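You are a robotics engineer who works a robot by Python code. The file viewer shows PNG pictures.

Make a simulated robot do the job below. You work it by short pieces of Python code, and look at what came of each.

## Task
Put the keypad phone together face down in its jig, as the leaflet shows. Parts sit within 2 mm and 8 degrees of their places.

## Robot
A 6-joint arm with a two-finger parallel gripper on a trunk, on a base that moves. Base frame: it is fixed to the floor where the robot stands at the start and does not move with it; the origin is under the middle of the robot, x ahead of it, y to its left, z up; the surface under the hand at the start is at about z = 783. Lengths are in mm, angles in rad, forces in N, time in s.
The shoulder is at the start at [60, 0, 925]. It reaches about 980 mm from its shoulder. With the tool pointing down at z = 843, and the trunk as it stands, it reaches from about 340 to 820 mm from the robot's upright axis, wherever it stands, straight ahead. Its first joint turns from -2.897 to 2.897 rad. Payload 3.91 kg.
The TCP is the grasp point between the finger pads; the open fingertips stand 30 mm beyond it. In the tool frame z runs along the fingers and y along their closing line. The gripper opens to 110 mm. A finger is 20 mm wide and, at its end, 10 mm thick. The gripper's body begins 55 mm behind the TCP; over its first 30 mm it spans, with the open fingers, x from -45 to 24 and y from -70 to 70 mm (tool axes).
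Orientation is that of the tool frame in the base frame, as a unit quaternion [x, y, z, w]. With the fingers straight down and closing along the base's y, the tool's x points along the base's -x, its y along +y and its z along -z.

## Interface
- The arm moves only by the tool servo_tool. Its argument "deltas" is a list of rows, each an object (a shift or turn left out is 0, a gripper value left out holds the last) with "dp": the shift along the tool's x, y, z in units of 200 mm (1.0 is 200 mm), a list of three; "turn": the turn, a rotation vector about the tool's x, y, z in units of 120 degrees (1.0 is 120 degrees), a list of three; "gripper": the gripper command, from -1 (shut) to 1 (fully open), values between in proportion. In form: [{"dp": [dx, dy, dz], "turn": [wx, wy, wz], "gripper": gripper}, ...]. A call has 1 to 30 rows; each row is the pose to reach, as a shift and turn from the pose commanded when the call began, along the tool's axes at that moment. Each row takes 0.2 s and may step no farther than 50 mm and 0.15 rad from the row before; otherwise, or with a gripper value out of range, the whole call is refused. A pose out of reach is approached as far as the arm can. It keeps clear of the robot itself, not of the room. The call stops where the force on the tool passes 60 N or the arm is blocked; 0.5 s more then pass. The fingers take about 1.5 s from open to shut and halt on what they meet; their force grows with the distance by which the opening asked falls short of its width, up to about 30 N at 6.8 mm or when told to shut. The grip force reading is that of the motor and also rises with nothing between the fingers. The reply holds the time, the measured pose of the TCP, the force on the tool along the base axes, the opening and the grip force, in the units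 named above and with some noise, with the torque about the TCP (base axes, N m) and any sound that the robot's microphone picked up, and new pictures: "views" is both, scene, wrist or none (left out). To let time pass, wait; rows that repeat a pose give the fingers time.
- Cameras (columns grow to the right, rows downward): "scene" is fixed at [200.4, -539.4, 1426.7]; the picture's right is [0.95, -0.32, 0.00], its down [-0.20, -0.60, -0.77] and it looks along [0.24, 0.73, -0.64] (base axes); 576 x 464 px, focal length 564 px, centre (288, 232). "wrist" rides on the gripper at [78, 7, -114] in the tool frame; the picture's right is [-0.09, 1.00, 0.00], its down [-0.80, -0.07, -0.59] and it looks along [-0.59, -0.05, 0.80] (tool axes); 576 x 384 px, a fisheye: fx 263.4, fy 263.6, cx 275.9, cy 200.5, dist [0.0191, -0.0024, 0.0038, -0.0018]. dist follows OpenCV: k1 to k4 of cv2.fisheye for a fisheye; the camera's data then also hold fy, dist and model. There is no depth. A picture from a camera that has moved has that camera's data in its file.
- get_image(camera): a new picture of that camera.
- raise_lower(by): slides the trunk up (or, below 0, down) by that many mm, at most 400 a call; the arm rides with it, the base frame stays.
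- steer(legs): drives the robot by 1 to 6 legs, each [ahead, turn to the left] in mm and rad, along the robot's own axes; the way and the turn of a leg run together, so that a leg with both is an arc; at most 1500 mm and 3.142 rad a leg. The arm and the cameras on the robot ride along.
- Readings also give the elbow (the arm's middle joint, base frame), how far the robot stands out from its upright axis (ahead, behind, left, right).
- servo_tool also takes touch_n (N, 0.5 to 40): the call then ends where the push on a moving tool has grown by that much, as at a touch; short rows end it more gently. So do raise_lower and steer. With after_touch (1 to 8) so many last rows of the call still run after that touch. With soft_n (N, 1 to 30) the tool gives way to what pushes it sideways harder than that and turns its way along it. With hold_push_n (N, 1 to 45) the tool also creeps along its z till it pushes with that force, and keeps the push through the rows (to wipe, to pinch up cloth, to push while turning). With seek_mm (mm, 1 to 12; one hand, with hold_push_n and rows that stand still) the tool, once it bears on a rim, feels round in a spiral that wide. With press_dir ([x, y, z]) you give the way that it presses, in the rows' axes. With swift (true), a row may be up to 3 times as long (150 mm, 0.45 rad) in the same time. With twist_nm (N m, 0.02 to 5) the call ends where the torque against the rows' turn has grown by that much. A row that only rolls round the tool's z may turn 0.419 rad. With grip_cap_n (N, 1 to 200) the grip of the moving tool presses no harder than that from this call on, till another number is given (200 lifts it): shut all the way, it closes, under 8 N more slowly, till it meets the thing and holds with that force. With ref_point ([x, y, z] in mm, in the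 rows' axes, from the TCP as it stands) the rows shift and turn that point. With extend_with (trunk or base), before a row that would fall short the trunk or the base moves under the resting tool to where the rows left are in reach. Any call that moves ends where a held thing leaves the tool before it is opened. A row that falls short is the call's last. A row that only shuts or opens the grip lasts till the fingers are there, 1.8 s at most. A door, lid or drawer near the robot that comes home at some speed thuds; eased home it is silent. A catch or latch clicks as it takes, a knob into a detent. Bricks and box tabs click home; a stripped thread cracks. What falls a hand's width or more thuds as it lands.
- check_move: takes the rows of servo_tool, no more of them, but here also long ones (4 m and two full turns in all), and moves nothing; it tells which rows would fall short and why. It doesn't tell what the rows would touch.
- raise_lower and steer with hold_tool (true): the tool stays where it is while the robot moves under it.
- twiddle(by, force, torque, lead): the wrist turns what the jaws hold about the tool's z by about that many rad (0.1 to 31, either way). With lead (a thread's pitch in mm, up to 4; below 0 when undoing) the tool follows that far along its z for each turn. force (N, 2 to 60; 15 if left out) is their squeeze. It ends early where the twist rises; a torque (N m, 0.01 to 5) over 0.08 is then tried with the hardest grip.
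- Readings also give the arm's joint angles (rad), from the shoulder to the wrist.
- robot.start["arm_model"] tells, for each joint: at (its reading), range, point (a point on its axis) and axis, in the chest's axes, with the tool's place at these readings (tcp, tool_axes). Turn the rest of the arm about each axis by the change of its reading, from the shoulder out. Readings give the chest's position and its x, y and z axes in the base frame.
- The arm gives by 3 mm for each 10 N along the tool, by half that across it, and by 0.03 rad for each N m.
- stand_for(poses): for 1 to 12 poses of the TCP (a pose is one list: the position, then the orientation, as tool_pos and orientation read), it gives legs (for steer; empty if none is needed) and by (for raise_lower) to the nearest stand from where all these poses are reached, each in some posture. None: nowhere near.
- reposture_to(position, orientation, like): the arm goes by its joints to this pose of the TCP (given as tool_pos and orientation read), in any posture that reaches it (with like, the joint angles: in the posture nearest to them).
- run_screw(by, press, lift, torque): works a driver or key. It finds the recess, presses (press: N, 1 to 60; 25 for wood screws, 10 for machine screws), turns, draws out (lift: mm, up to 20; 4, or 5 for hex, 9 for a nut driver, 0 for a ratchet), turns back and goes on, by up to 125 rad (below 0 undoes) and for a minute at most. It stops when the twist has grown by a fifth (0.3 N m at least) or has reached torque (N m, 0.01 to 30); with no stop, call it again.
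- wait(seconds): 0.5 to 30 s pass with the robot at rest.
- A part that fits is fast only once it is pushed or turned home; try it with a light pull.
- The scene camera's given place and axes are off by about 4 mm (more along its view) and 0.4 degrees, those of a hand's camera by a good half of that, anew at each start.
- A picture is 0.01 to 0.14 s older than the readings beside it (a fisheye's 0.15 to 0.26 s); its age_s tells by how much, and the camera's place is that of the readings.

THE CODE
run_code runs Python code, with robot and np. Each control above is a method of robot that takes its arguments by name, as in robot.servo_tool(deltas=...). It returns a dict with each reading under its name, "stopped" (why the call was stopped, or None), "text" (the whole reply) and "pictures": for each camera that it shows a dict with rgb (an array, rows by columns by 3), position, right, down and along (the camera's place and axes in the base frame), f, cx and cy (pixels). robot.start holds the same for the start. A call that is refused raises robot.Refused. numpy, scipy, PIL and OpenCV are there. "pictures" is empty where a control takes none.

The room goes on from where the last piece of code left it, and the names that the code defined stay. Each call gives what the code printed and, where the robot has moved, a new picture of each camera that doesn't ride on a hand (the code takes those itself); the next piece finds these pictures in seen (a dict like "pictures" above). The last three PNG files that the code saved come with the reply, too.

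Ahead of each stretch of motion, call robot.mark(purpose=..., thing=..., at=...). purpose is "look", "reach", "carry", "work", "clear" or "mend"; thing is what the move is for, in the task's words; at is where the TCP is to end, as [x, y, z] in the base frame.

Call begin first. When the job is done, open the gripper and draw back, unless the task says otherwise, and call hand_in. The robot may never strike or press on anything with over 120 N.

Request:
begin()

```text
The code runs in /workdir/runs/start0.
time: 0.0
tool_pos: [427.8, -4.8, 1051.3]
orientation: [0.0, 1.0, 0.0, 0.0]
force: [0.1, -1.4, 0.0]
torque: [0.02, 0.03, 0.0]
finger_gap: 109.9
grip_force: 0.0
joint angles: [0.014, -0.087, 0.0, 1.948, 0.0, 1.281, -0.014]
elbow: [61.8, -1.6, 1326.8]
trunk travel left (down, up): [-350.0, 260.0]
robot x, y, heading: [0.2, 1.6, -0.004]
stands out: [473.0, 260.0, 263.0, 263.0]
chest position: [0.0, 0.3, 925.5]
chest axes: [[1.0, 0.0, 0.0], [0.0, 1.0, 0.0], [0.0, 0.0, 1.0]]
at 0 s; pictures: scene
```

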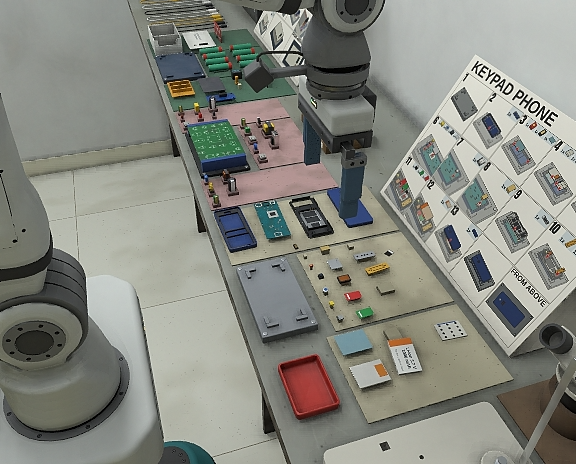

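```python
from PIL import Image
import cv2, json
print(robot.start.keys())
for k,v in robot.start.items():
    if k not in('pictures','text'): print(k,v)
r=robot.get_image(camera='wrist')
print(r['text'])
w=r['pictures']['wrist']
print({k:v for k,v in w.items() if k!='rgb'})
Image.fromarray(w['rgb']).resize((1152,768),Image.LANCZOS).save('w0.png')
r=robot.get_image(camera='scene')
s=r['pictures']['scene']
print({k:v for k,v in s.items() if k!='rgb'})
Image.fromarray(s['rgb']).resize((1728,1392),Image.LANCZOS).save('s0.png')
```

```text
dict_keys(['stopped', 'text', 'time', 'tool_pos', 'orientation', 'force', 'torque', 'finger_gap', 'grip_force', 'joint angles', 'elbow', 'trunk travel left (down, up)', 'robot x, y, heading', 'stands out', 'chest position', 'chest axes', 'pictures', 'arm_model'])
stopped None
time 0.0
tool_pos [427.8, -4.8, 1051.3]
orientation [0.0, 1.0, 0.0, 0.0]
force [0.1, -1.4, 0.0]
torque [0.02, 0.03, 0.0]
finger_gap 109.9
grip_force 0.0
joint angles [0.014, -0.087, 0.0, 1.948, 0.0, 1.281, -0.014]
elbow [61.8, -1.6, 1326.8]
trunk travel left (down, up) [-350.0, 260.0]
robot x, y, heading [0.2, 1.6, -0.004]
stands out [473.0, 260.0, 263.0, 263.0]
chest position [0.0, 0.3, 925.5]
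chest axes [[1.0, 0.0, 0.0], [0.0, 1.0, 0.0], [0.0, 0.0, 1.0]]
arm_model {'at': [0.01361, -0.08657, 0.0, 1.94744, 0.0, 1.28055, -0.01361], 'range': [[-2.86234, 2.86234], [-1.46608, 2.05949], [0.0, 0.0], [0.03491, 2.56563], [-2.86234, 2.86234], [-2.00713, 2.00713], [-3.00197, 3.00197]], 'point': [[60.0, 0.0, -159.8], [60.0, 0.0, 0.2], [49.6, 0.1, 119.7], [63.0, -0.1, 401.9], [187.3, -1.8, 404.3], [428.4, -5.0, 332.3], [428.4, -5.0, 262.3]], 'axis': [[0.0, 0.0, -1.0], [0.0136, 0.9999, 0.0], [0.0, 0.0, 0.0], [0.0136, 0.9999, 0.0], [0.9581, -0.013, -0.286], [0.0136, 0.9999, 0.0], [0.0001, 0.0, -1.0]], 'slides': [False, False, False, False, False, False, False], 'tcp': [428.4, -5.0, 127.3], 'tool_axes': [[-1.0, -0.0001, -0.0001], [-0.0001, 1.0, 0.0], [0.0001, 0.0, -1.0]]}
taken
{'position': array([ 351.1,    1.4, 1165.9]), 'right': array([ 8.90e-02,  9.96e-01, -9.00e-04]), 'down': array([ 0.8011, -0.071 ,  0.5943]), 'along': array([ 0.5919, -0.0536, -0.8042]), 'f': 263.4, 'cx': 275.9, 'cy': 200.5, 'fy': 263.6, 'dist': array([ 0.0191, -0.0024,  0.0038, -0.0018]), 'model': 'fisheye', 'age_s': 0.23}
{'position': array([ 200.4, -539.4, 1426.7]), 'right': array([ 0.9489, -0.3156,  0.    ]), 'down': array([-0.2005, -0.603 , -0.7721]), 'along': array([ 0.2436,  0.7326, -0.6355]), 'f': 563.6, 'cx': 288.0, 'cy': 232.0, 'age_s': 0.019}
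at 0 s; pictures: w0.png, s0.png
```

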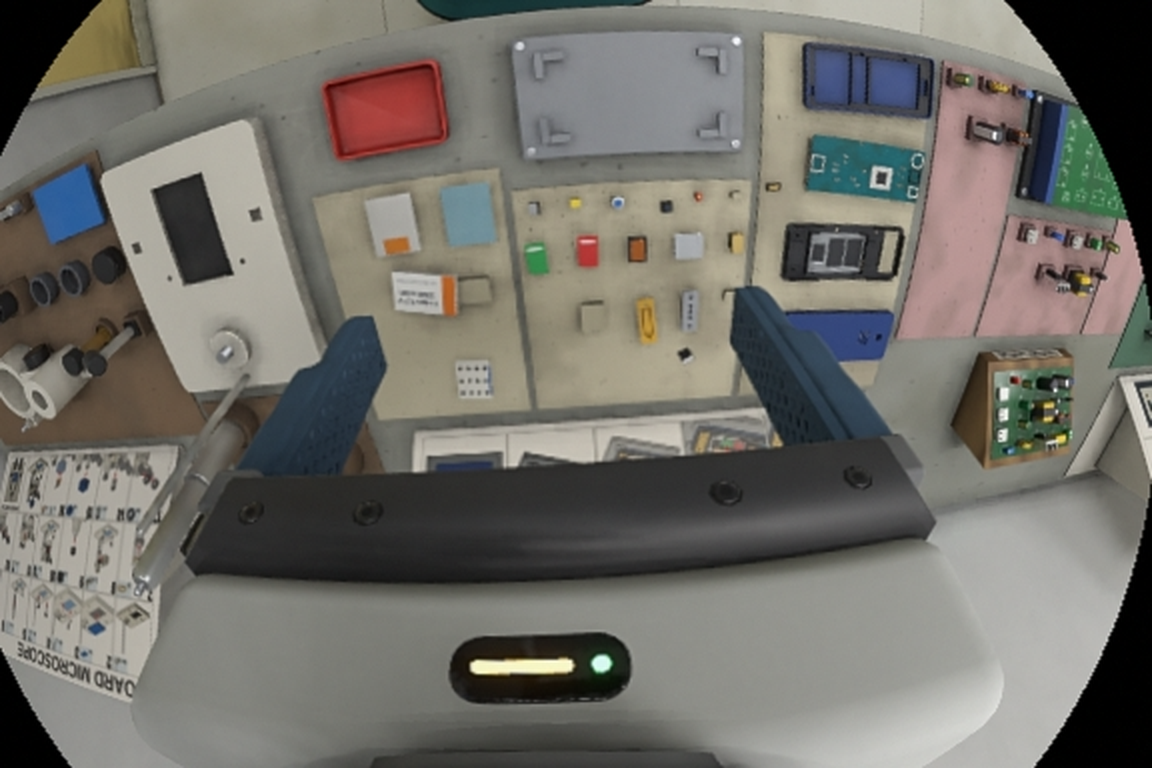

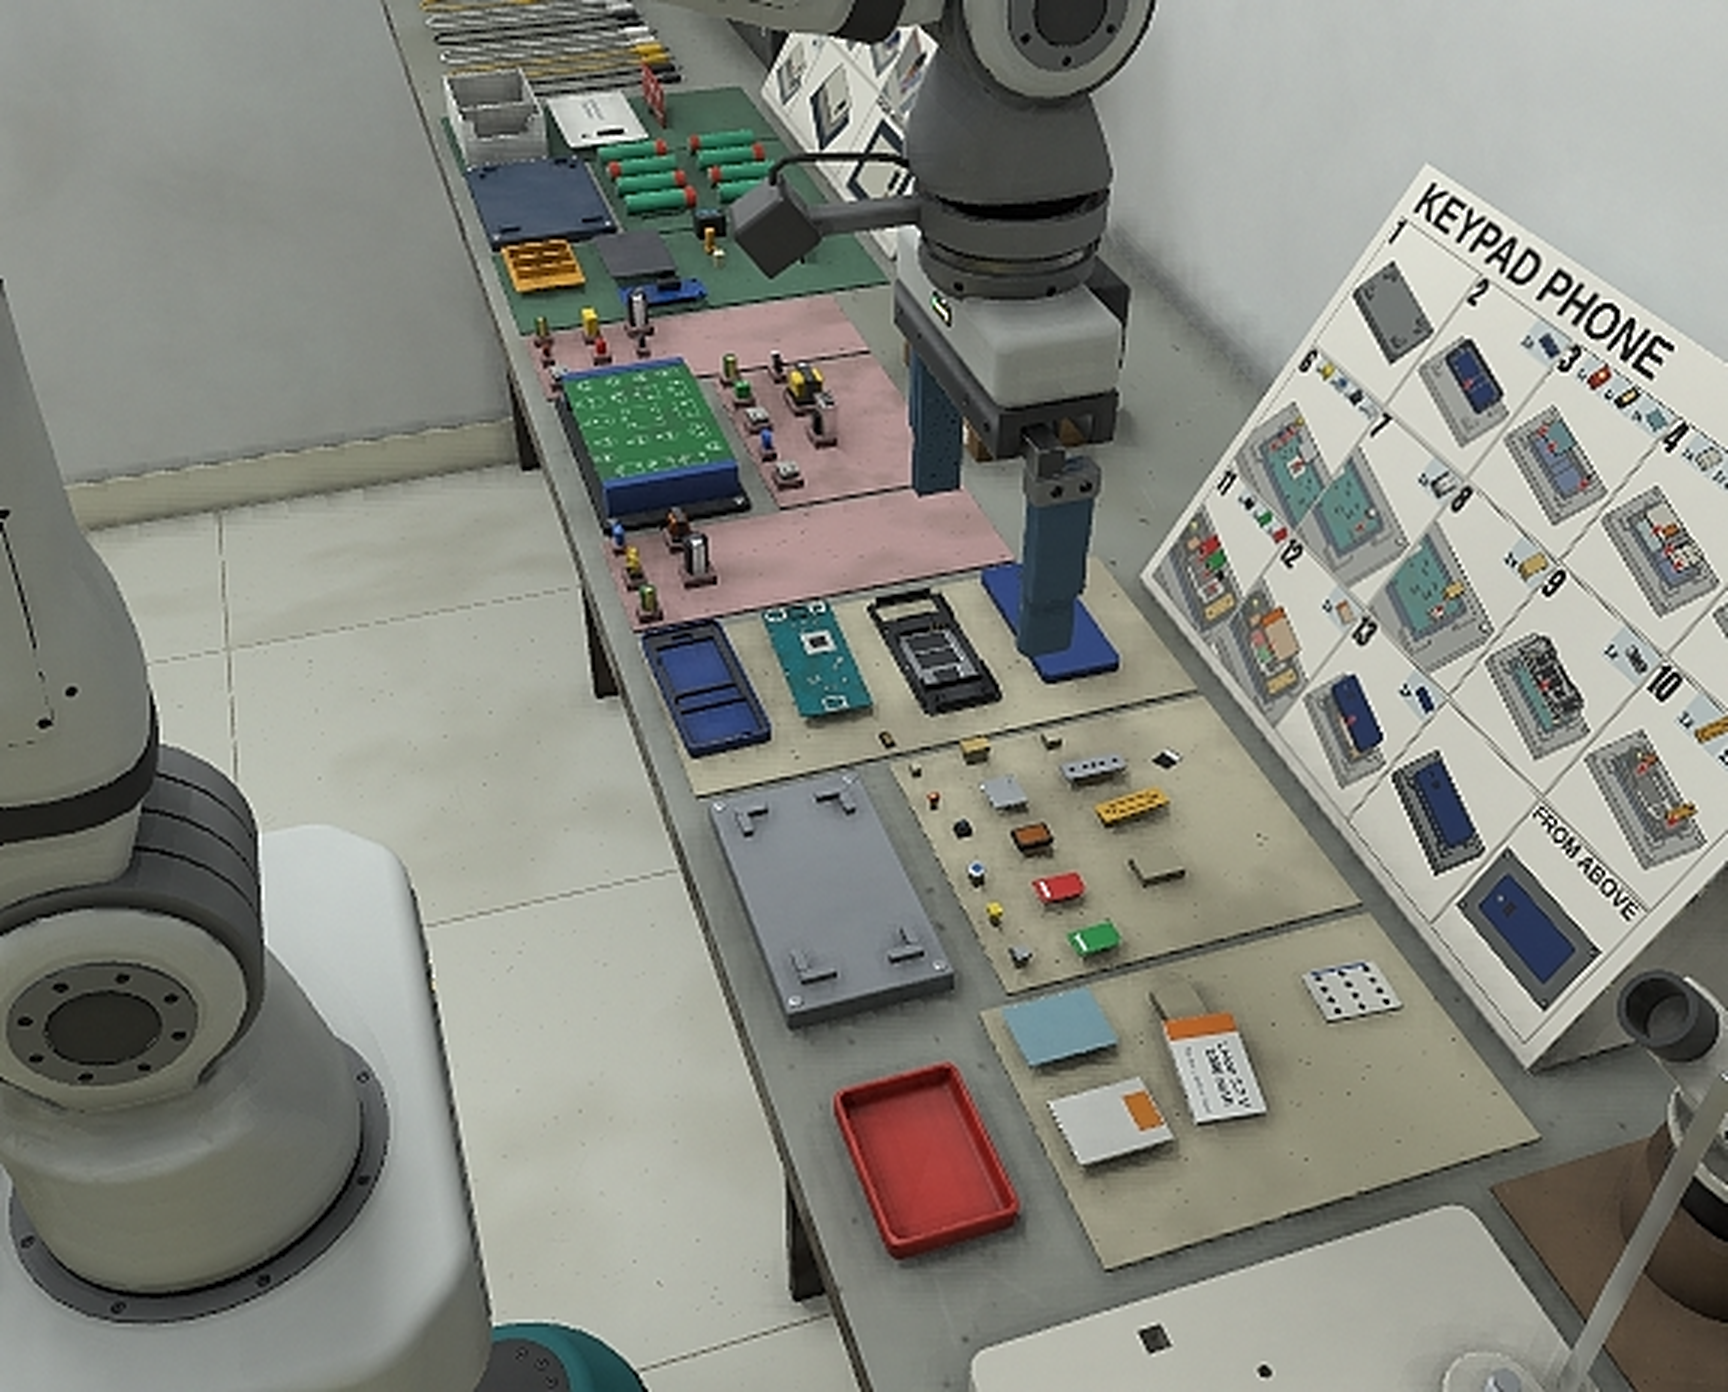

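```python
from scipy.spatial.transform import Rotation as Rot
import pickle
def camR(c): 
    M=np.array([c['right'],c['down'],c['along']],float)
    U,_,Vt=np.linalg.svd(M); return U@Vt
def proj(c,P):
    P=np.asarray(P,float); q=(P-np.asarray(c['position']))@camR(c).T
    if c.get('model')=='fisheye':
        r=np.hypot(q[...,0],q[...,1]); th=np.arctan2(r,q[...,2]); k=c['dist']
        td=th*(1+k[0]*th**2+k[1]*th**4+k[2]*th**6+k[3]*th**8); s=td/np.maximum(r,1e-9)
        return np.stack([c['f']*q[...,0]*s+c['cx'],c['fy']*q[...,1]*s+c['cy']],-1)
    return np.stack([c['f']*q[...,0]/q[...,2]+c['cx'],c['f']*q[...,1]/q[...,2]+c['cy']],-1)
def ray(c,uv):
    uv=np.asarray(uv,float)
    x=(uv[...,0]-c['cx'])/c['f']; y=(uv[...,1]-c['cy'])/c.get('fy',c['f'])
    if c.get('model')=='fisheye':
        td=np.hypot(x,y); th=td.copy(); k=c['dist']
        for _ in range(10): th=td/(1+k[0]*th**2+k[1]*th**4+k[2]*th**6+k[3]*th**8)
        s=np.sin(th)/np.maximum(td,1e-9); d=np.stack([x*s,y*s,np.cos(th)],-1)
    else:
        d=np.stack([x,y,np.ones_like(x)],-1); d/=np.linalg.norm(d,axis=-1,keepdims=True)
    return d@camR(c)
def hit(c,uv,z):
    d=ray(c,uv); p=np.asarray(c['position']); return p+d*((z-p[2])/d[...,2])[...,None]
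def snap(cam,n=6):
    ps=[robot.get_image(camera=cam)['pictures'][cam] for _ in range(n)]
    c=dict(ps[-1]); c['rgb']=np.mean([p['rgb'].astype(np.float32) for p in ps],0)
    for k in('position','right','down','along'): c[k]=np.mean([p[k] for p in ps],0)
    return c
def plane_img(c,O,U,V,w,h,s):
    a,b=np.meshgrid((np.arange(int(w*s))+.5)/s,(np.arange(int(h*s))+.5)/s)
    P=np.asarray(O)+a[...,None]*np.asarray(U)+b[...,None]*np.asarray(V)
    uv=proj(c,P).astype(np.float32)
    return np.clip(cv2.remap(c['rgb'].astype(np.float32),uv[...,0],uv[...,1],cv2.INTER_CUBIC),0,255).astype(np.uint8)
def save(a,n,k=1):
    a=np.clip(a,0,255).astype(np.uint8)
    if k!=1:a=cv2.resize(a,None,fx=k,fy=k,interpolation=cv2.INTER_CUBIC)
    Image.fromarray(a).save(n)
def top(c,x0,x1,y0,y1,z,s,grid=10,gam=1.0):
    # image: up=+x, left=+y
    im=plane_img(c,[x1,y1,z],[0,-1,0],[-1,0,0],y1-y0,x1-x0,s)
    if gam!=1: im=(255*(im/255.)**gam).astype(np.uint8)
    im=np.ascontiguousarray(im)
    if grid:
        for x in np.arange(np.ceil(x0/grid)*grid,x1,grid):
            r=int(round((x1-x)*s-.5)); cv2.line(im,(0,r),(8,r),(255,0,255),1); cv2.putText(im,'%d'%x,(9,r+4),0,.38,(255,0,255),1)
        for y in np.arange(np.ceil(y0/grid)*grid,y1,grid):
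            q=int(round((y1-y)*s-.5)); cv2.line(im,(q,0),(q,8),(255,0,255),1); cv2.putText(im,'%d'%y,(q-10,20),0,.38,(255,0,255),1)
        for x in np.arange(np.ceil(x0/grid)*grid,x1,grid):
            for y in np.arange(np.ceil(y0/grid)*grid,y1,grid):
                cv2.circle(im,(int(round((y1-y)*s-.5)),int(round((x1-x)*s-.5))),1,(255,0,255),-1)
    return im
S0=snap('scene',16); W0=snap('wrist',16)
A=hit(S0,[1143/3,577/3],783);B=hit(S0,[1532/3,1068/3],783);print(A,B)
U=(B-A)/np.linalg.norm(B-A)
d=ray(S0,[1428/3,165/3]); t=((A-S0['position'])@U)/(d@U); T=S0['position']+t*d; print(T,np.linalg.norm(T-A),np.linalg.norm(B-A))
V=(A-T)/np.linalg.norm(T-A)
LF=(T,U,V)
save(plane_img(S0,T-U*5-V*5,U,V,np.linalg.norm(B-A)+10,np.linalg.norm(T-A)+10,4.5),'leaf.png')
save(top(W0,280,660,-330,330,783,2.5,50),'topw.png')
save(top(S0,280,660,-330,330,783,2.5,50),'tops.png')
```

```text
[659.3253487  261.42108772 783.        ] [ 659.50555008 -159.51430847  783.        ]
[ 811.43315278  261.48620469 1041.31957948] 299.77623896432686 420.93543476114445
at 0 s; pictures: leaf.png, topw.png, tops.png
```

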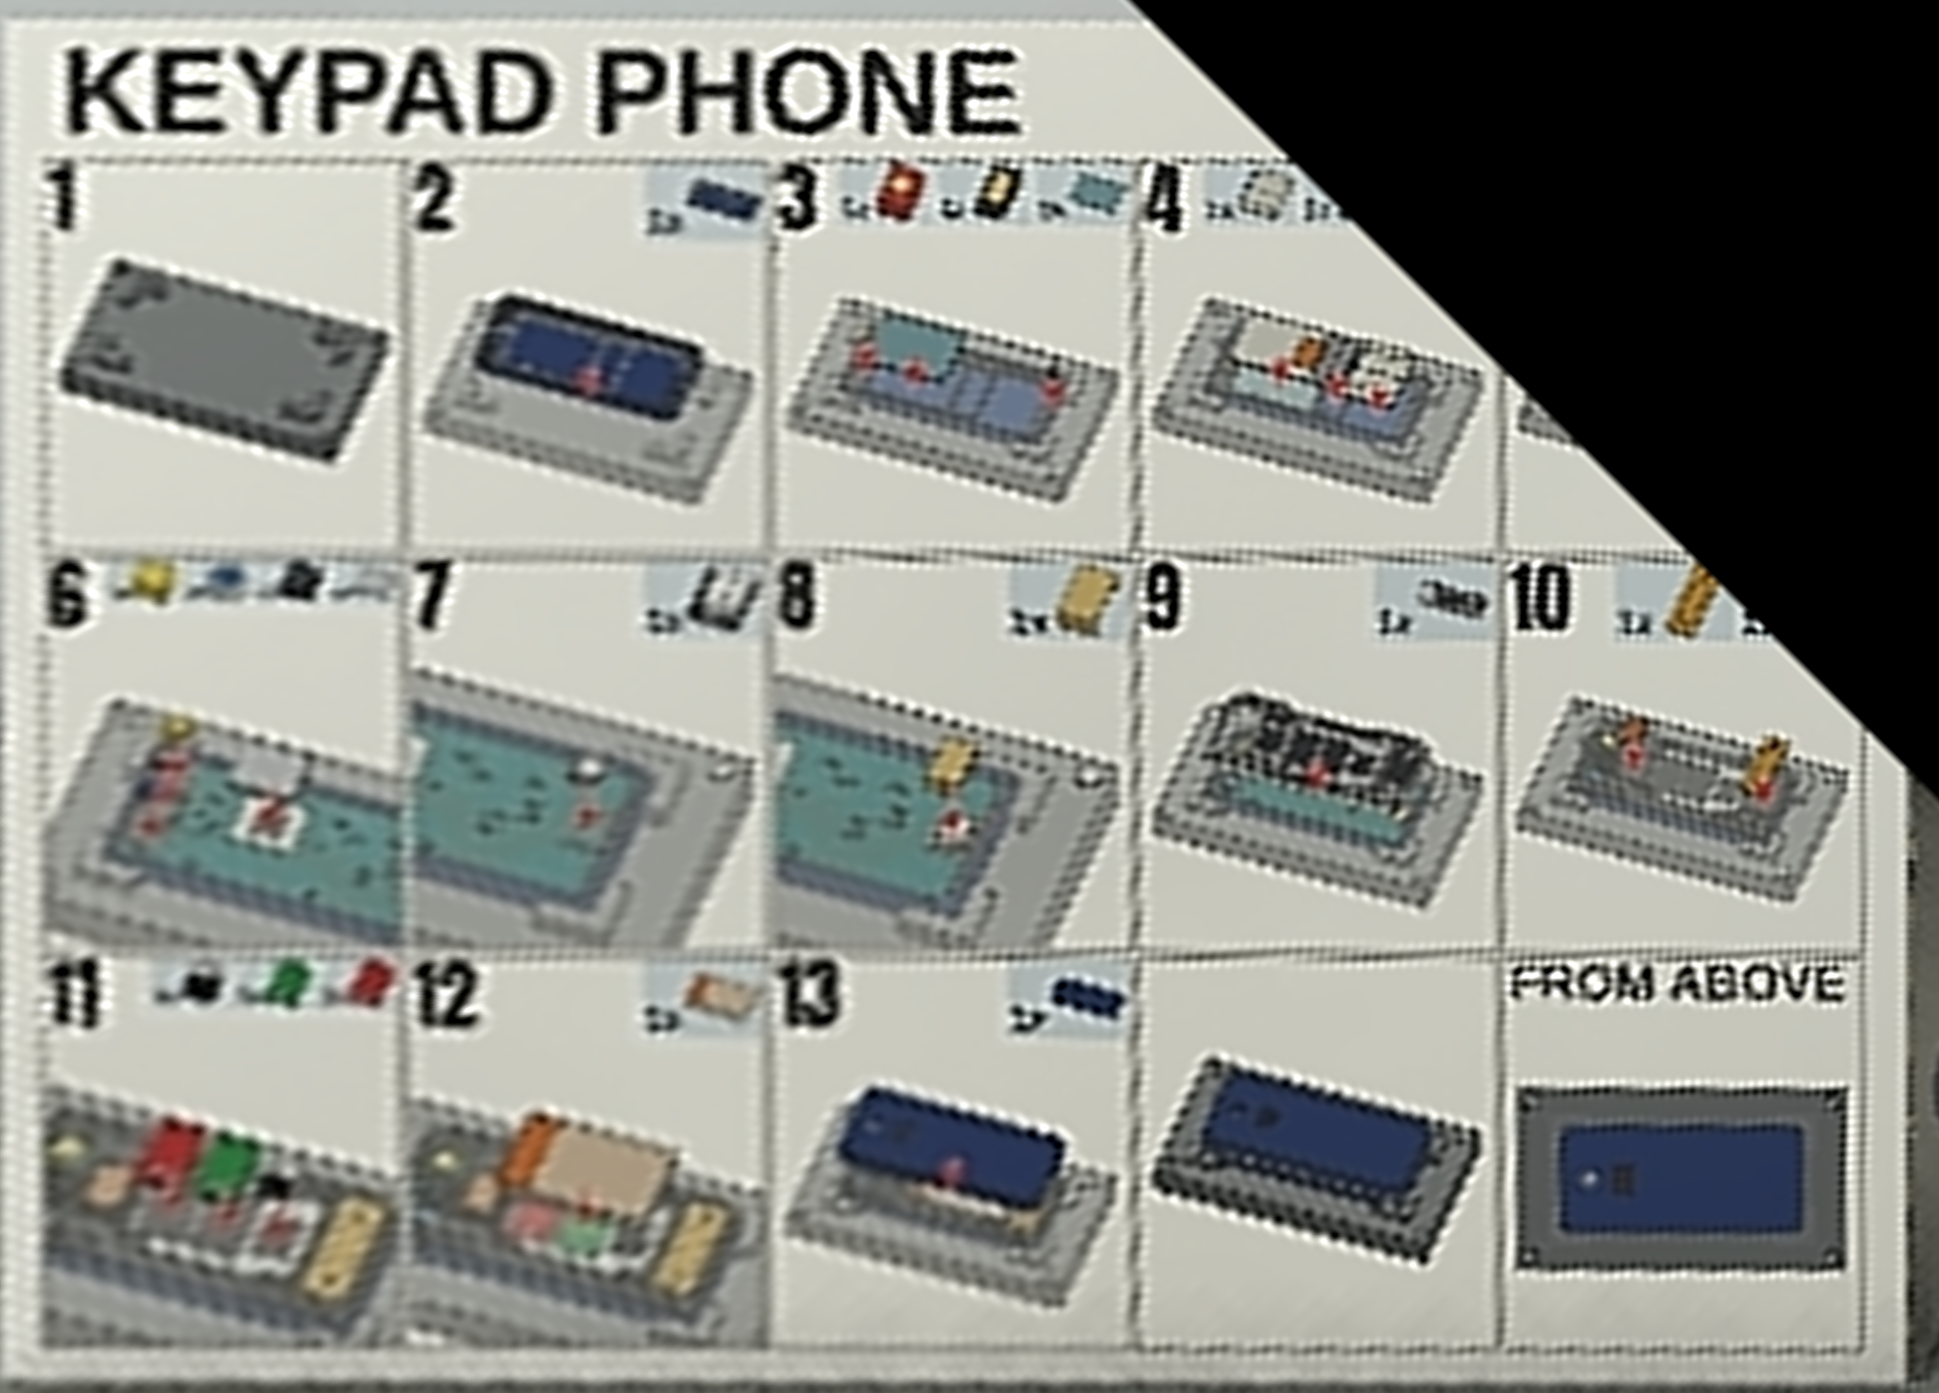

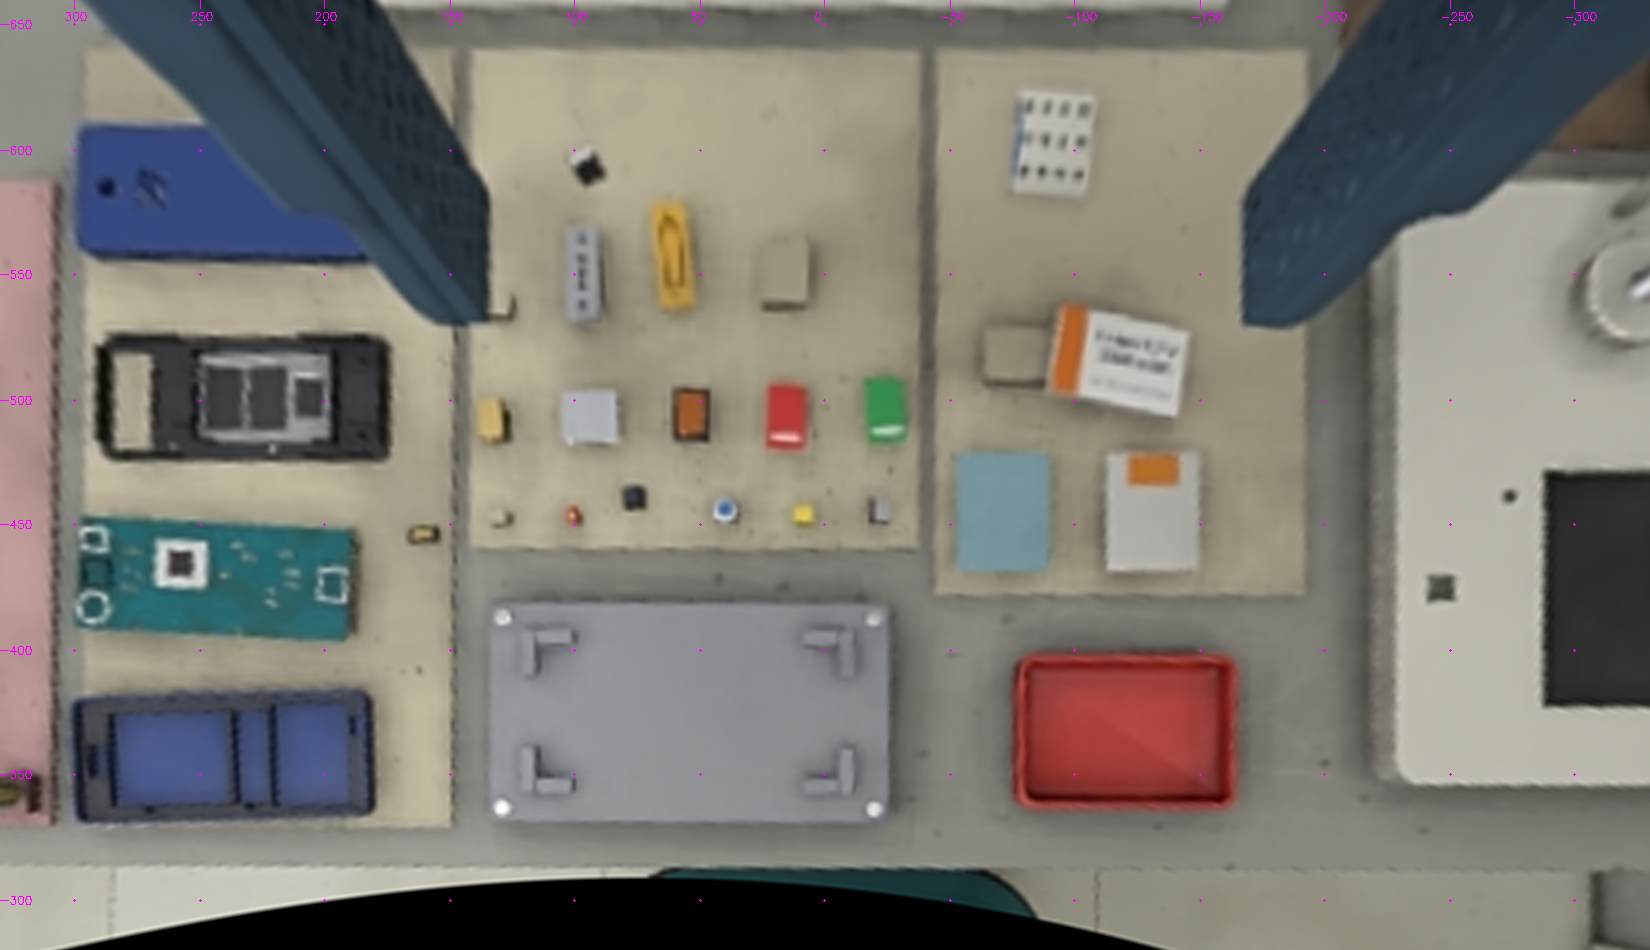

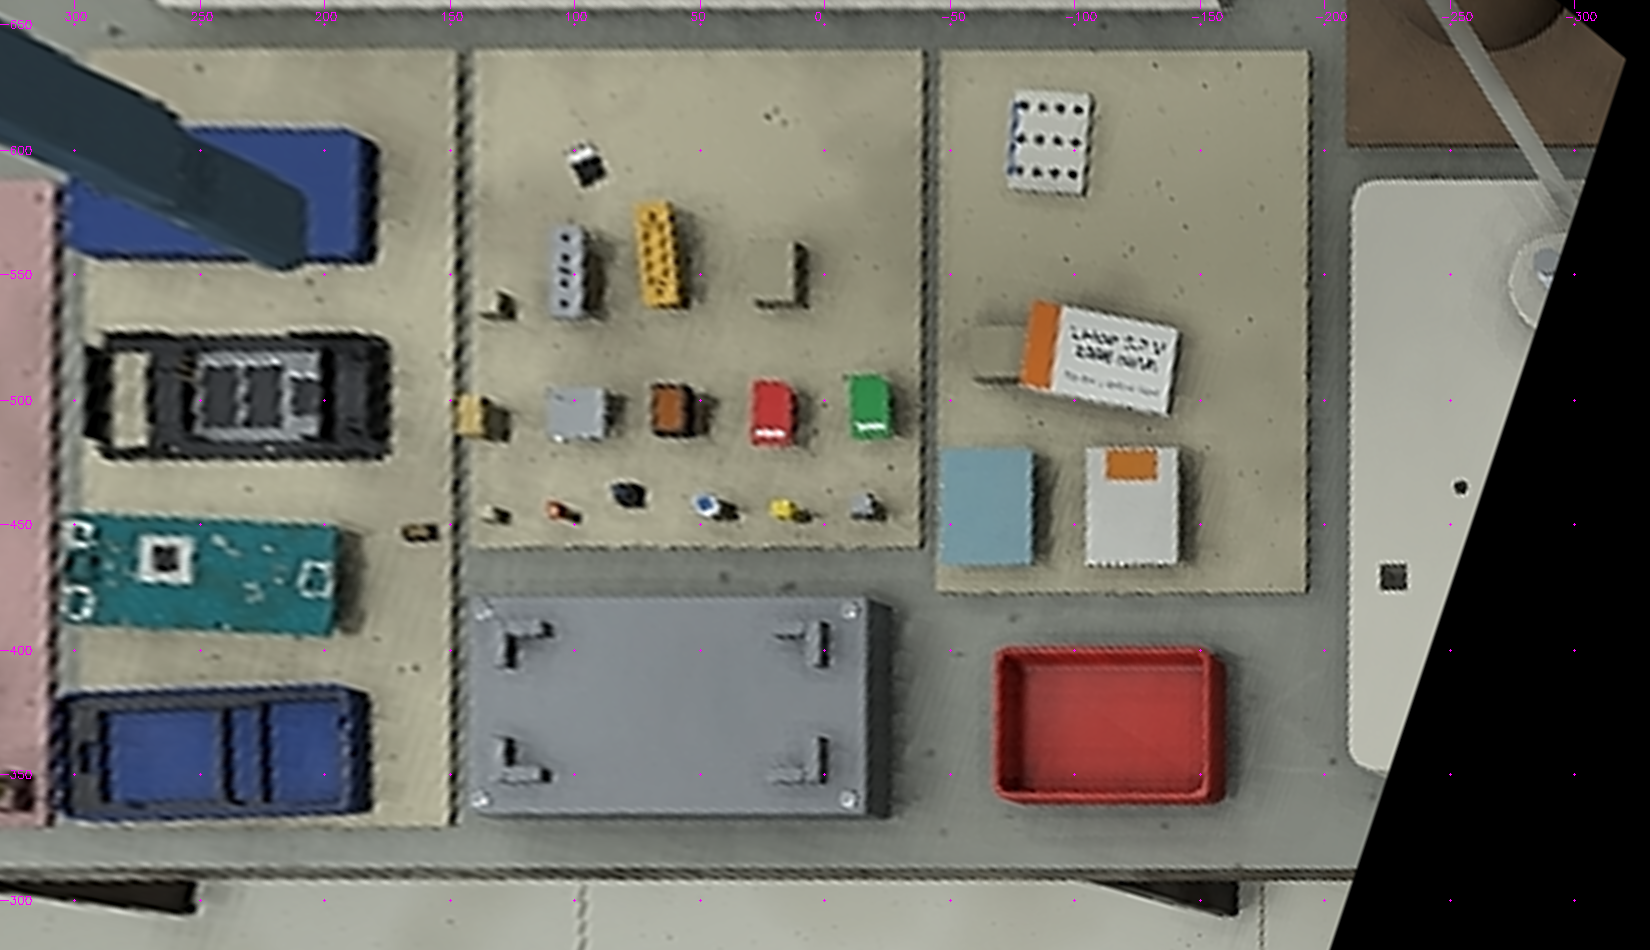

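```python
from scipy.spatial.transform import Slerp
r=robot.get_image(camera='wrist'); print(r.keys())
ST={'p':np.array(robot.start['tool_pos']),'R':Rot.from_quat(robot.start['orientation']),'g':110.,'last':robot.start}
R0=Rot.from_quat([0,1,0,0])
def Rt(yaw=0,tilt=0):  # deg: yaw about base z, tilt forward (toward -tool x)
    return Rot.from_euler('z',yaw,degrees=True)*Rot.from_euler('y',-tilt,degrees=True)*R0
def plan(wps,v=42.,w=0.135,p0=None,Rs=None,g0=None,ease=True):
    p0=ST['p'] if p0 is None else p0; Rs=ST['R'] if Rs is None else Rs; g0=ST['g'] if g0 is None else g0
    P=[p0];RR=[Rs];G=[g0]
    for wp in wps:
        P.append(np.array(wp[0],float)); RR.append(wp[1] if len(wp)>1 and wp[1] is not None else RR[-1]); G.append(wp[2] if len(wp)>2 and wp[2] is not None else G[-1])
    out=[]
    for i in range(1,len(P)):
        L=np.linalg.norm(P[i]-P[i-1]); a=(RR[i-1].inv()*RR[i]).magnitude()
        vv=wps[i-1][3] if len(wps[i-1])>3 else v
        n=max(1,int(np.ceil(max(L/vv,a/w)-1e-6)))
        ts=list(np.arange(1,n+1)/n)
        if ease and i==len(P)-1 and L/n>15: ts=ts[:-1]+[1-0.33/n,1.0]
        sl=Slerp([0,1],Rot.concatenate([RR[i-1],RR[i]]))
        for t in ts: out.append((P[i-1]+(P[i]-P[i-1])*t,sl(t),G[i-1]+(G[i]-G[i-1])*t))
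    return out
def rows_of(pl,p0,Rs,grip=True):
    rows=[]
    for p,R,g in pl:
        d={'dp':(Rs.inv().apply(p-p0)/200).tolist(),'turn':((Rs.inv()*R).as_rotvec()/np.radians(120)).tolist()}
        if grip: d['gripper']=float(np.clip(g/55-1,-1,1))
        rows.append(d)
    return rows
def show(r):
    R=Rot.from_quat(r['orientation']); e=(R*R0.inv()).as_euler('ZYX',degrees=True)
    print('t',r['time'],'pos',r['tool_pos'],'ypr',e.round(2),'cmd',ST['p'].round(1),'F',r['force'],'T',r['torque'],'gap',r['finger_gap'],'gf',r['grip_force'],'stop',r['stopped'])
    known=('time','tool_pos','orientation','force:','torque','finger_gap','grip_force','joint angles','elbow','trunk','robot x','stands out','chest')
    for l in r['text'].split('\n'):
        if l.strip() and not l.startswith(known): print('   >',l)
def run(pl,**kw):
    while pl:
        ch,pl=pl[:30],pl[30:]
        r=robot.servo_tool(deltas=rows_of(ch,ST['p'],ST['R']),**kw)
        ST['last']=r; ST['g']=ch[-1][2]
        if r['stopped'] or 'hold_push_n' in kw or 'soft_n' in kw:
            ST['p']=np.array(r['tool_pos']); ST['R']=Rot.from_quat(r['orientation']); break
        ST['p'],ST['R']=ch[-1][0],ch[-1][1]
    show(r); return r
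def go(*wps,v=42.,**kw): return run(plan(list(wps),v=v),**kw)
def chk(*wps):
    pl=[(np.array(w[0],float),w[1],110) for w in wps]
    print(robot.check_move(deltas=rows_of(pl,ST['p'],ST['R'],False))['text'])
T,U,V=LF; Nn=np.cross(V,U); print(Nn)
def leafpose(u,v,d,tilt):
    cam=T+U*u+V*v+Nn*d; R=Rt(0,tilt); p=cam-R.apply([78,7,-114])
    tip=p+R.apply([-10,0,30]); print('tcp',p.round(0),'clear',((tip-T)@Nn).round(0),'tipz',tip[2].round(0)); return p,R
L1=leafpose(315,118,192,42);L2=leafpose(180,125,188,42);L3=leafpose(100,205,188,42)
chk(L1,L2,L3)
```

```text
dict_keys(['stopped', 'text', 'taken', 'pictures'])
[-8.61707908e-01 -3.68894983e-04  5.07404518e-01]
tcp [ 720.  -61. 1005.] clear 28.0 tipz 989.0
tcp [720.  74. 996.] clear 24.0 tipz 981.0
tcp [680. 154. 928.] clear 24.0 tipz 912.0
every row is in reach
at 0 s; pictures: scene
```

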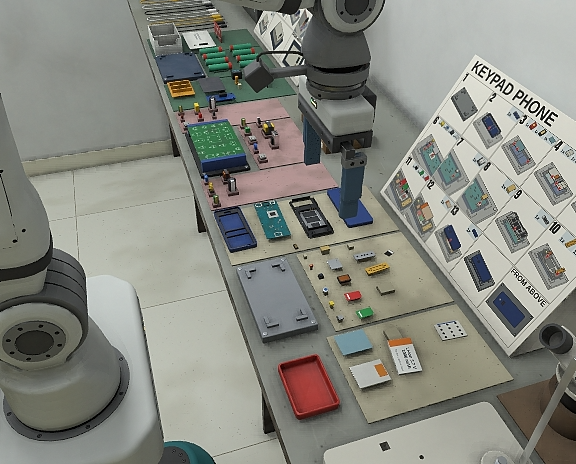

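```python
ps=[robot.get_image(camera='wrist')['pictures']['wrist'] for _ in range(5)]
for p in ps: print(p['position'],p['along'],p['right'])
LOG={'W0':W0}
robot.mark(purpose='look',thing='leaflet',at=L1[0].tolist())
go(L1)
WL1=snap('wrist',12); LOG['L1']=WL1
save(WL1['rgb'][::-1,::-1],'a.png',2)
save(plane_img(WL1,T+U*160+V*20,U,V,265,200,6),'b.png')
```

```text
[ 351.1    1.4 1165.9] [ 0.5919 -0.0536 -0.8042] [ 8.90e-02  9.96e-01 -9.00e-04]
[ 351.1    1.4 1165.9] [ 0.5919 -0.0536 -0.8042] [ 8.90e-02  9.96e-01 -9.00e-04]
[ 351.1    1.4 1165.9] [ 0.5919 -0.0536 -0.8042] [ 8.90e-02  9.96e-01 -9.00e-04]
[ 351.1    1.4 1165.9] [ 0.5919 -0.0536 -0.8042] [ 8.90e-02  9.96e-01 -9.00e-04]
[ 351.1    1.4 1165.9] [ 0.5919 -0.0536 -0.8042] [ 8.90e-02  9.96e-01 -9.00e-04]
t 2.3 pos [721.0, -60.4, 1006.6] ypr [  0.2  -41.84  -0.2 ] cmd [ 720.5  -60.6 1004.5] F [-0.4, -0.3, -0.2] T [0.01, 0.03, 0.03] gap 109.9 gf 0.0 stop None
   > joints allow a turn about the tool's z of: [3.316, -2.618]
at 2 s; pictures: scene, a.png, b.png
```

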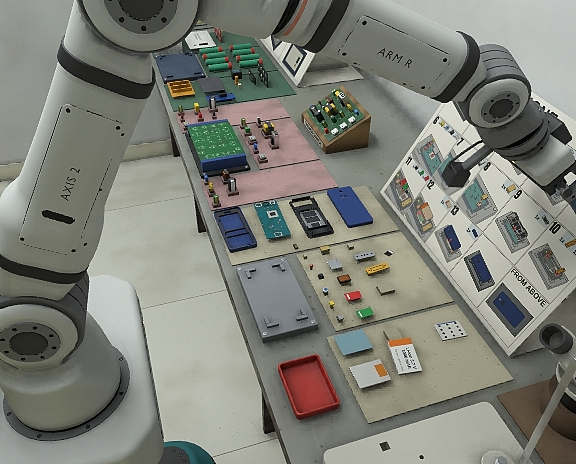

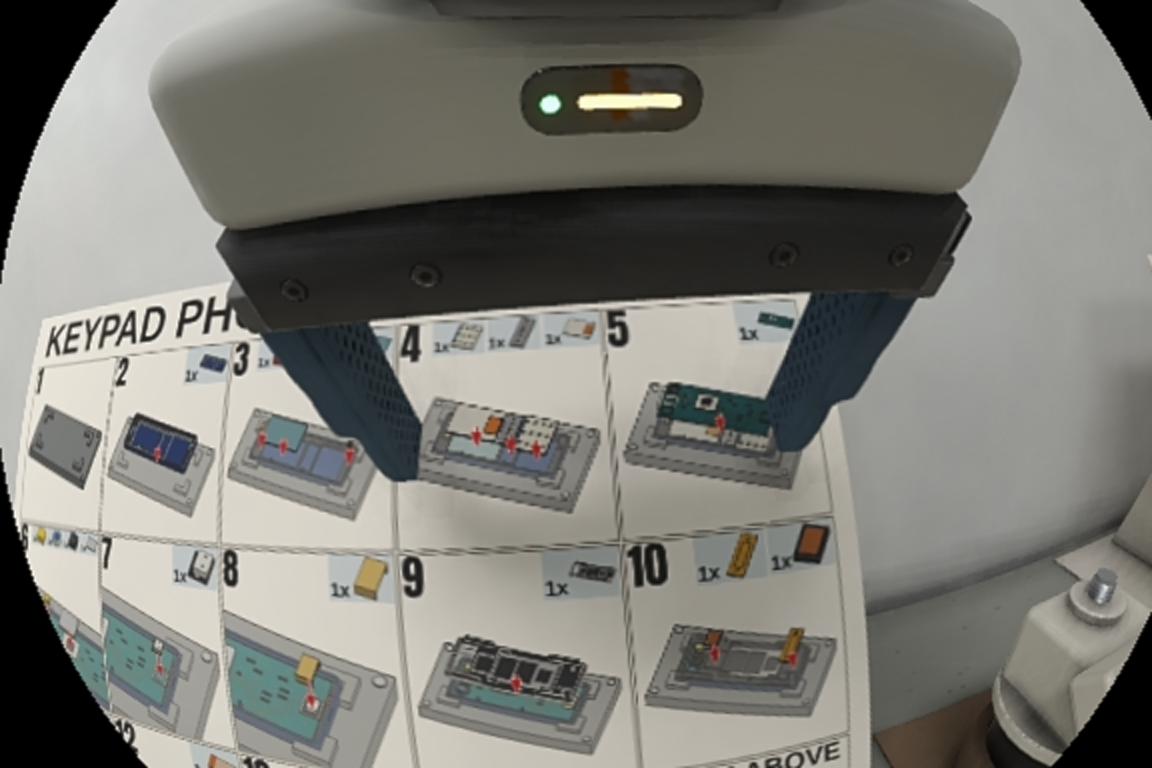

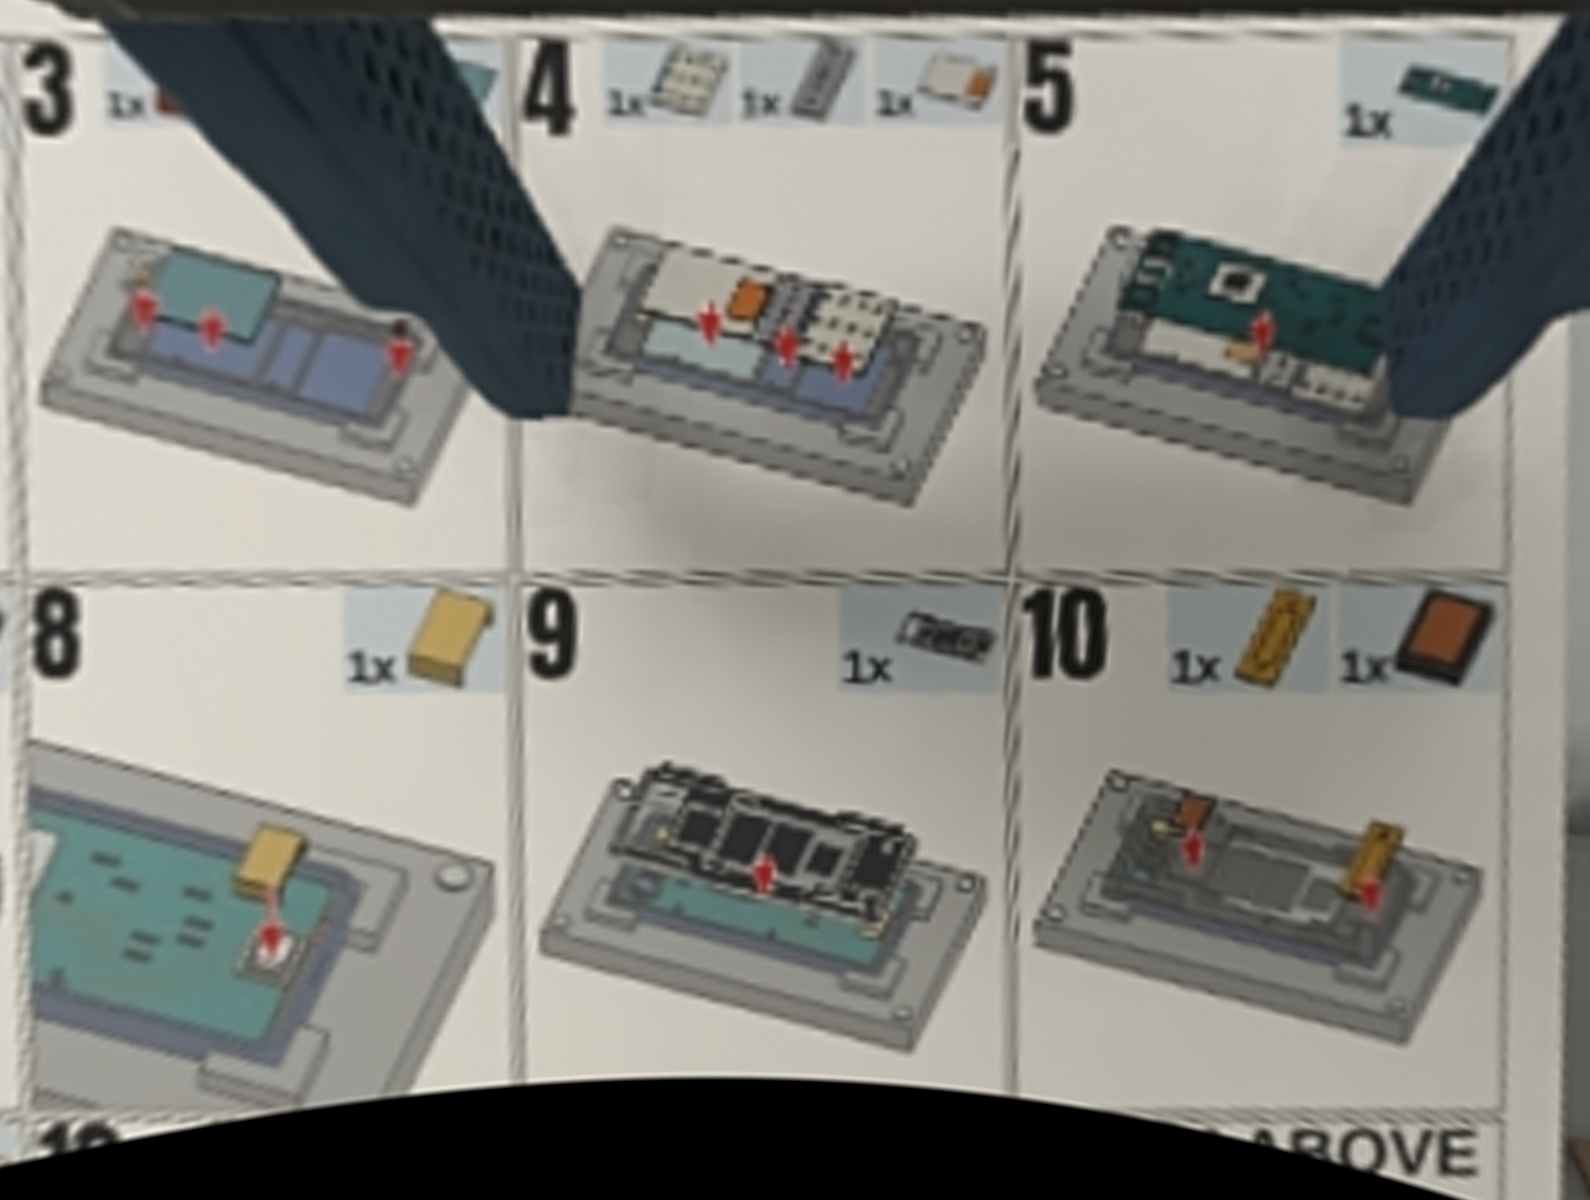

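```python
S1=snap('scene',20)
robot.mark(purpose='look',thing='leaflet',at=L2[0].tolist())
go(L2)
WL2=snap('wrist',12); LOG['L2']=WL2
save(plane_img(WL2,T+U*70+V*20,U,V,265,200,6),'b.png')
save(plane_img(WL1,T+U*245+V*28,U,V,90,80,14),'a.png')
```

```text
t 3.7 pos [721.6, 73.6, 997.5] ypr [  0.2  -41.84  -0.2 ] cmd [720.3  74.4 996.5] F [0.1, 0.2, 0.0] T [0.01, 0.0, 0.02] gap 109.9 gf 0.1 stop None
   > joints allow a turn about the tool's z of: [2.618, -3.316]
at 4 s; pictures: scene, b.png, a.png
```

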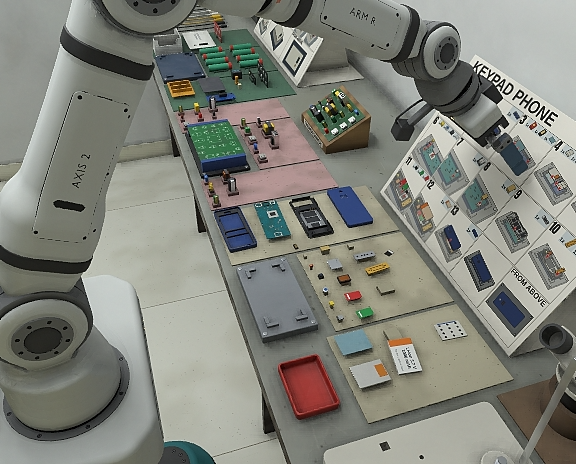

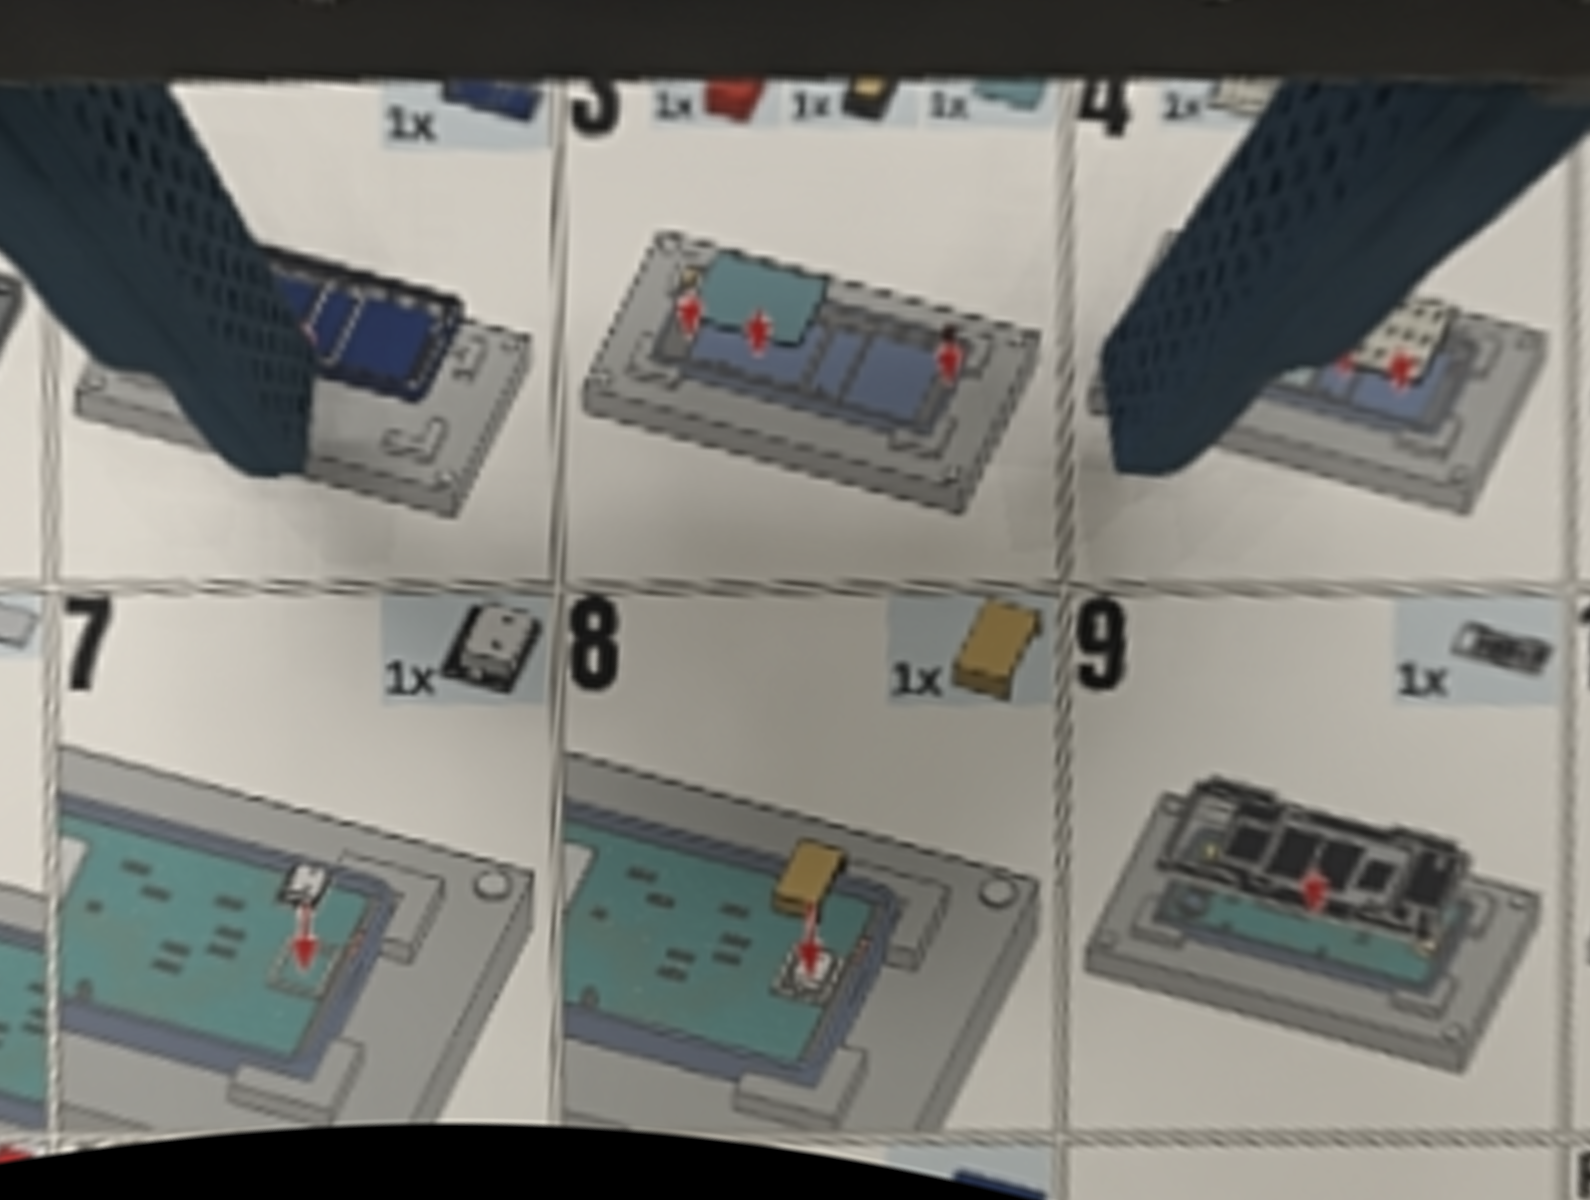

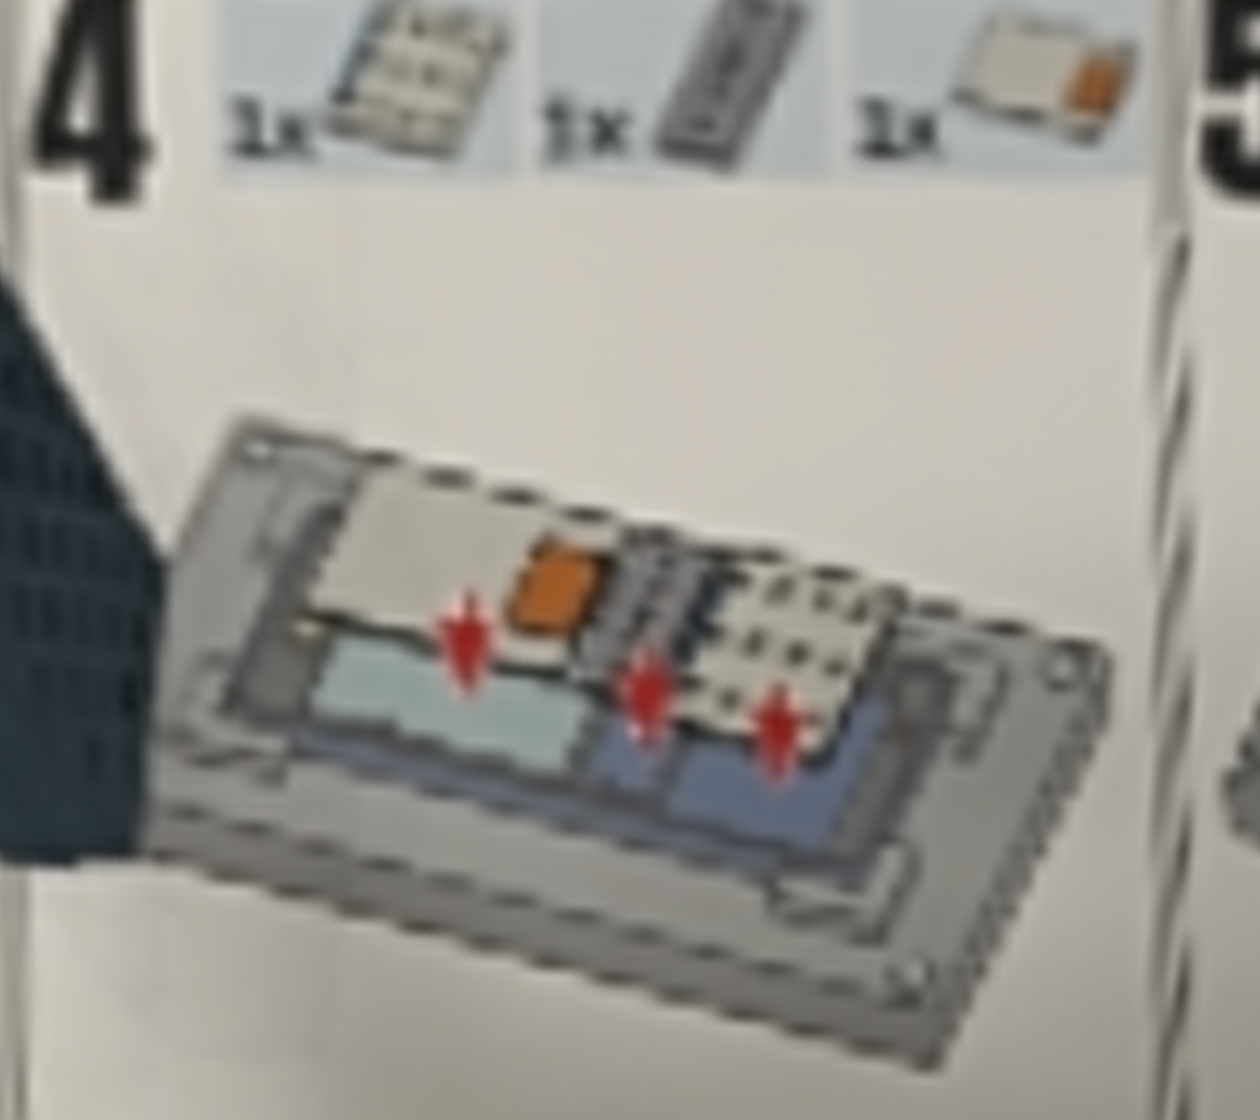

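```python
L3=leafpose(68,200,186,42)
robot.mark(purpose='look',thing='leaflet',at=L3[0].tolist())
go(L3)
WL3=snap('wrist',12); LOG['L3']=WL3
save(plane_img(WL3,T+U*0+V*110,U,V,200,190,7.5),'b.png')
save(WL3['rgb'][::-1,::-1],'a.png',2)
```

```text
tcp [684. 186. 931.] clear 22.0 tipz 915.0
t 5.1 pos [686.0, 184.8, 931.7] ypr [  0.06 -42.09  -0.14] cmd [683.9 186.4 930.8] F [-0.2, -0.4, -1.3] T [0.03, -0.01, 0.01] gap 109.9 gf 0.1 stop None
   > joints allow a turn about the tool's z of: [1.92, -4.014]
at 5 s; pictures: scene, b.png, a.png
```

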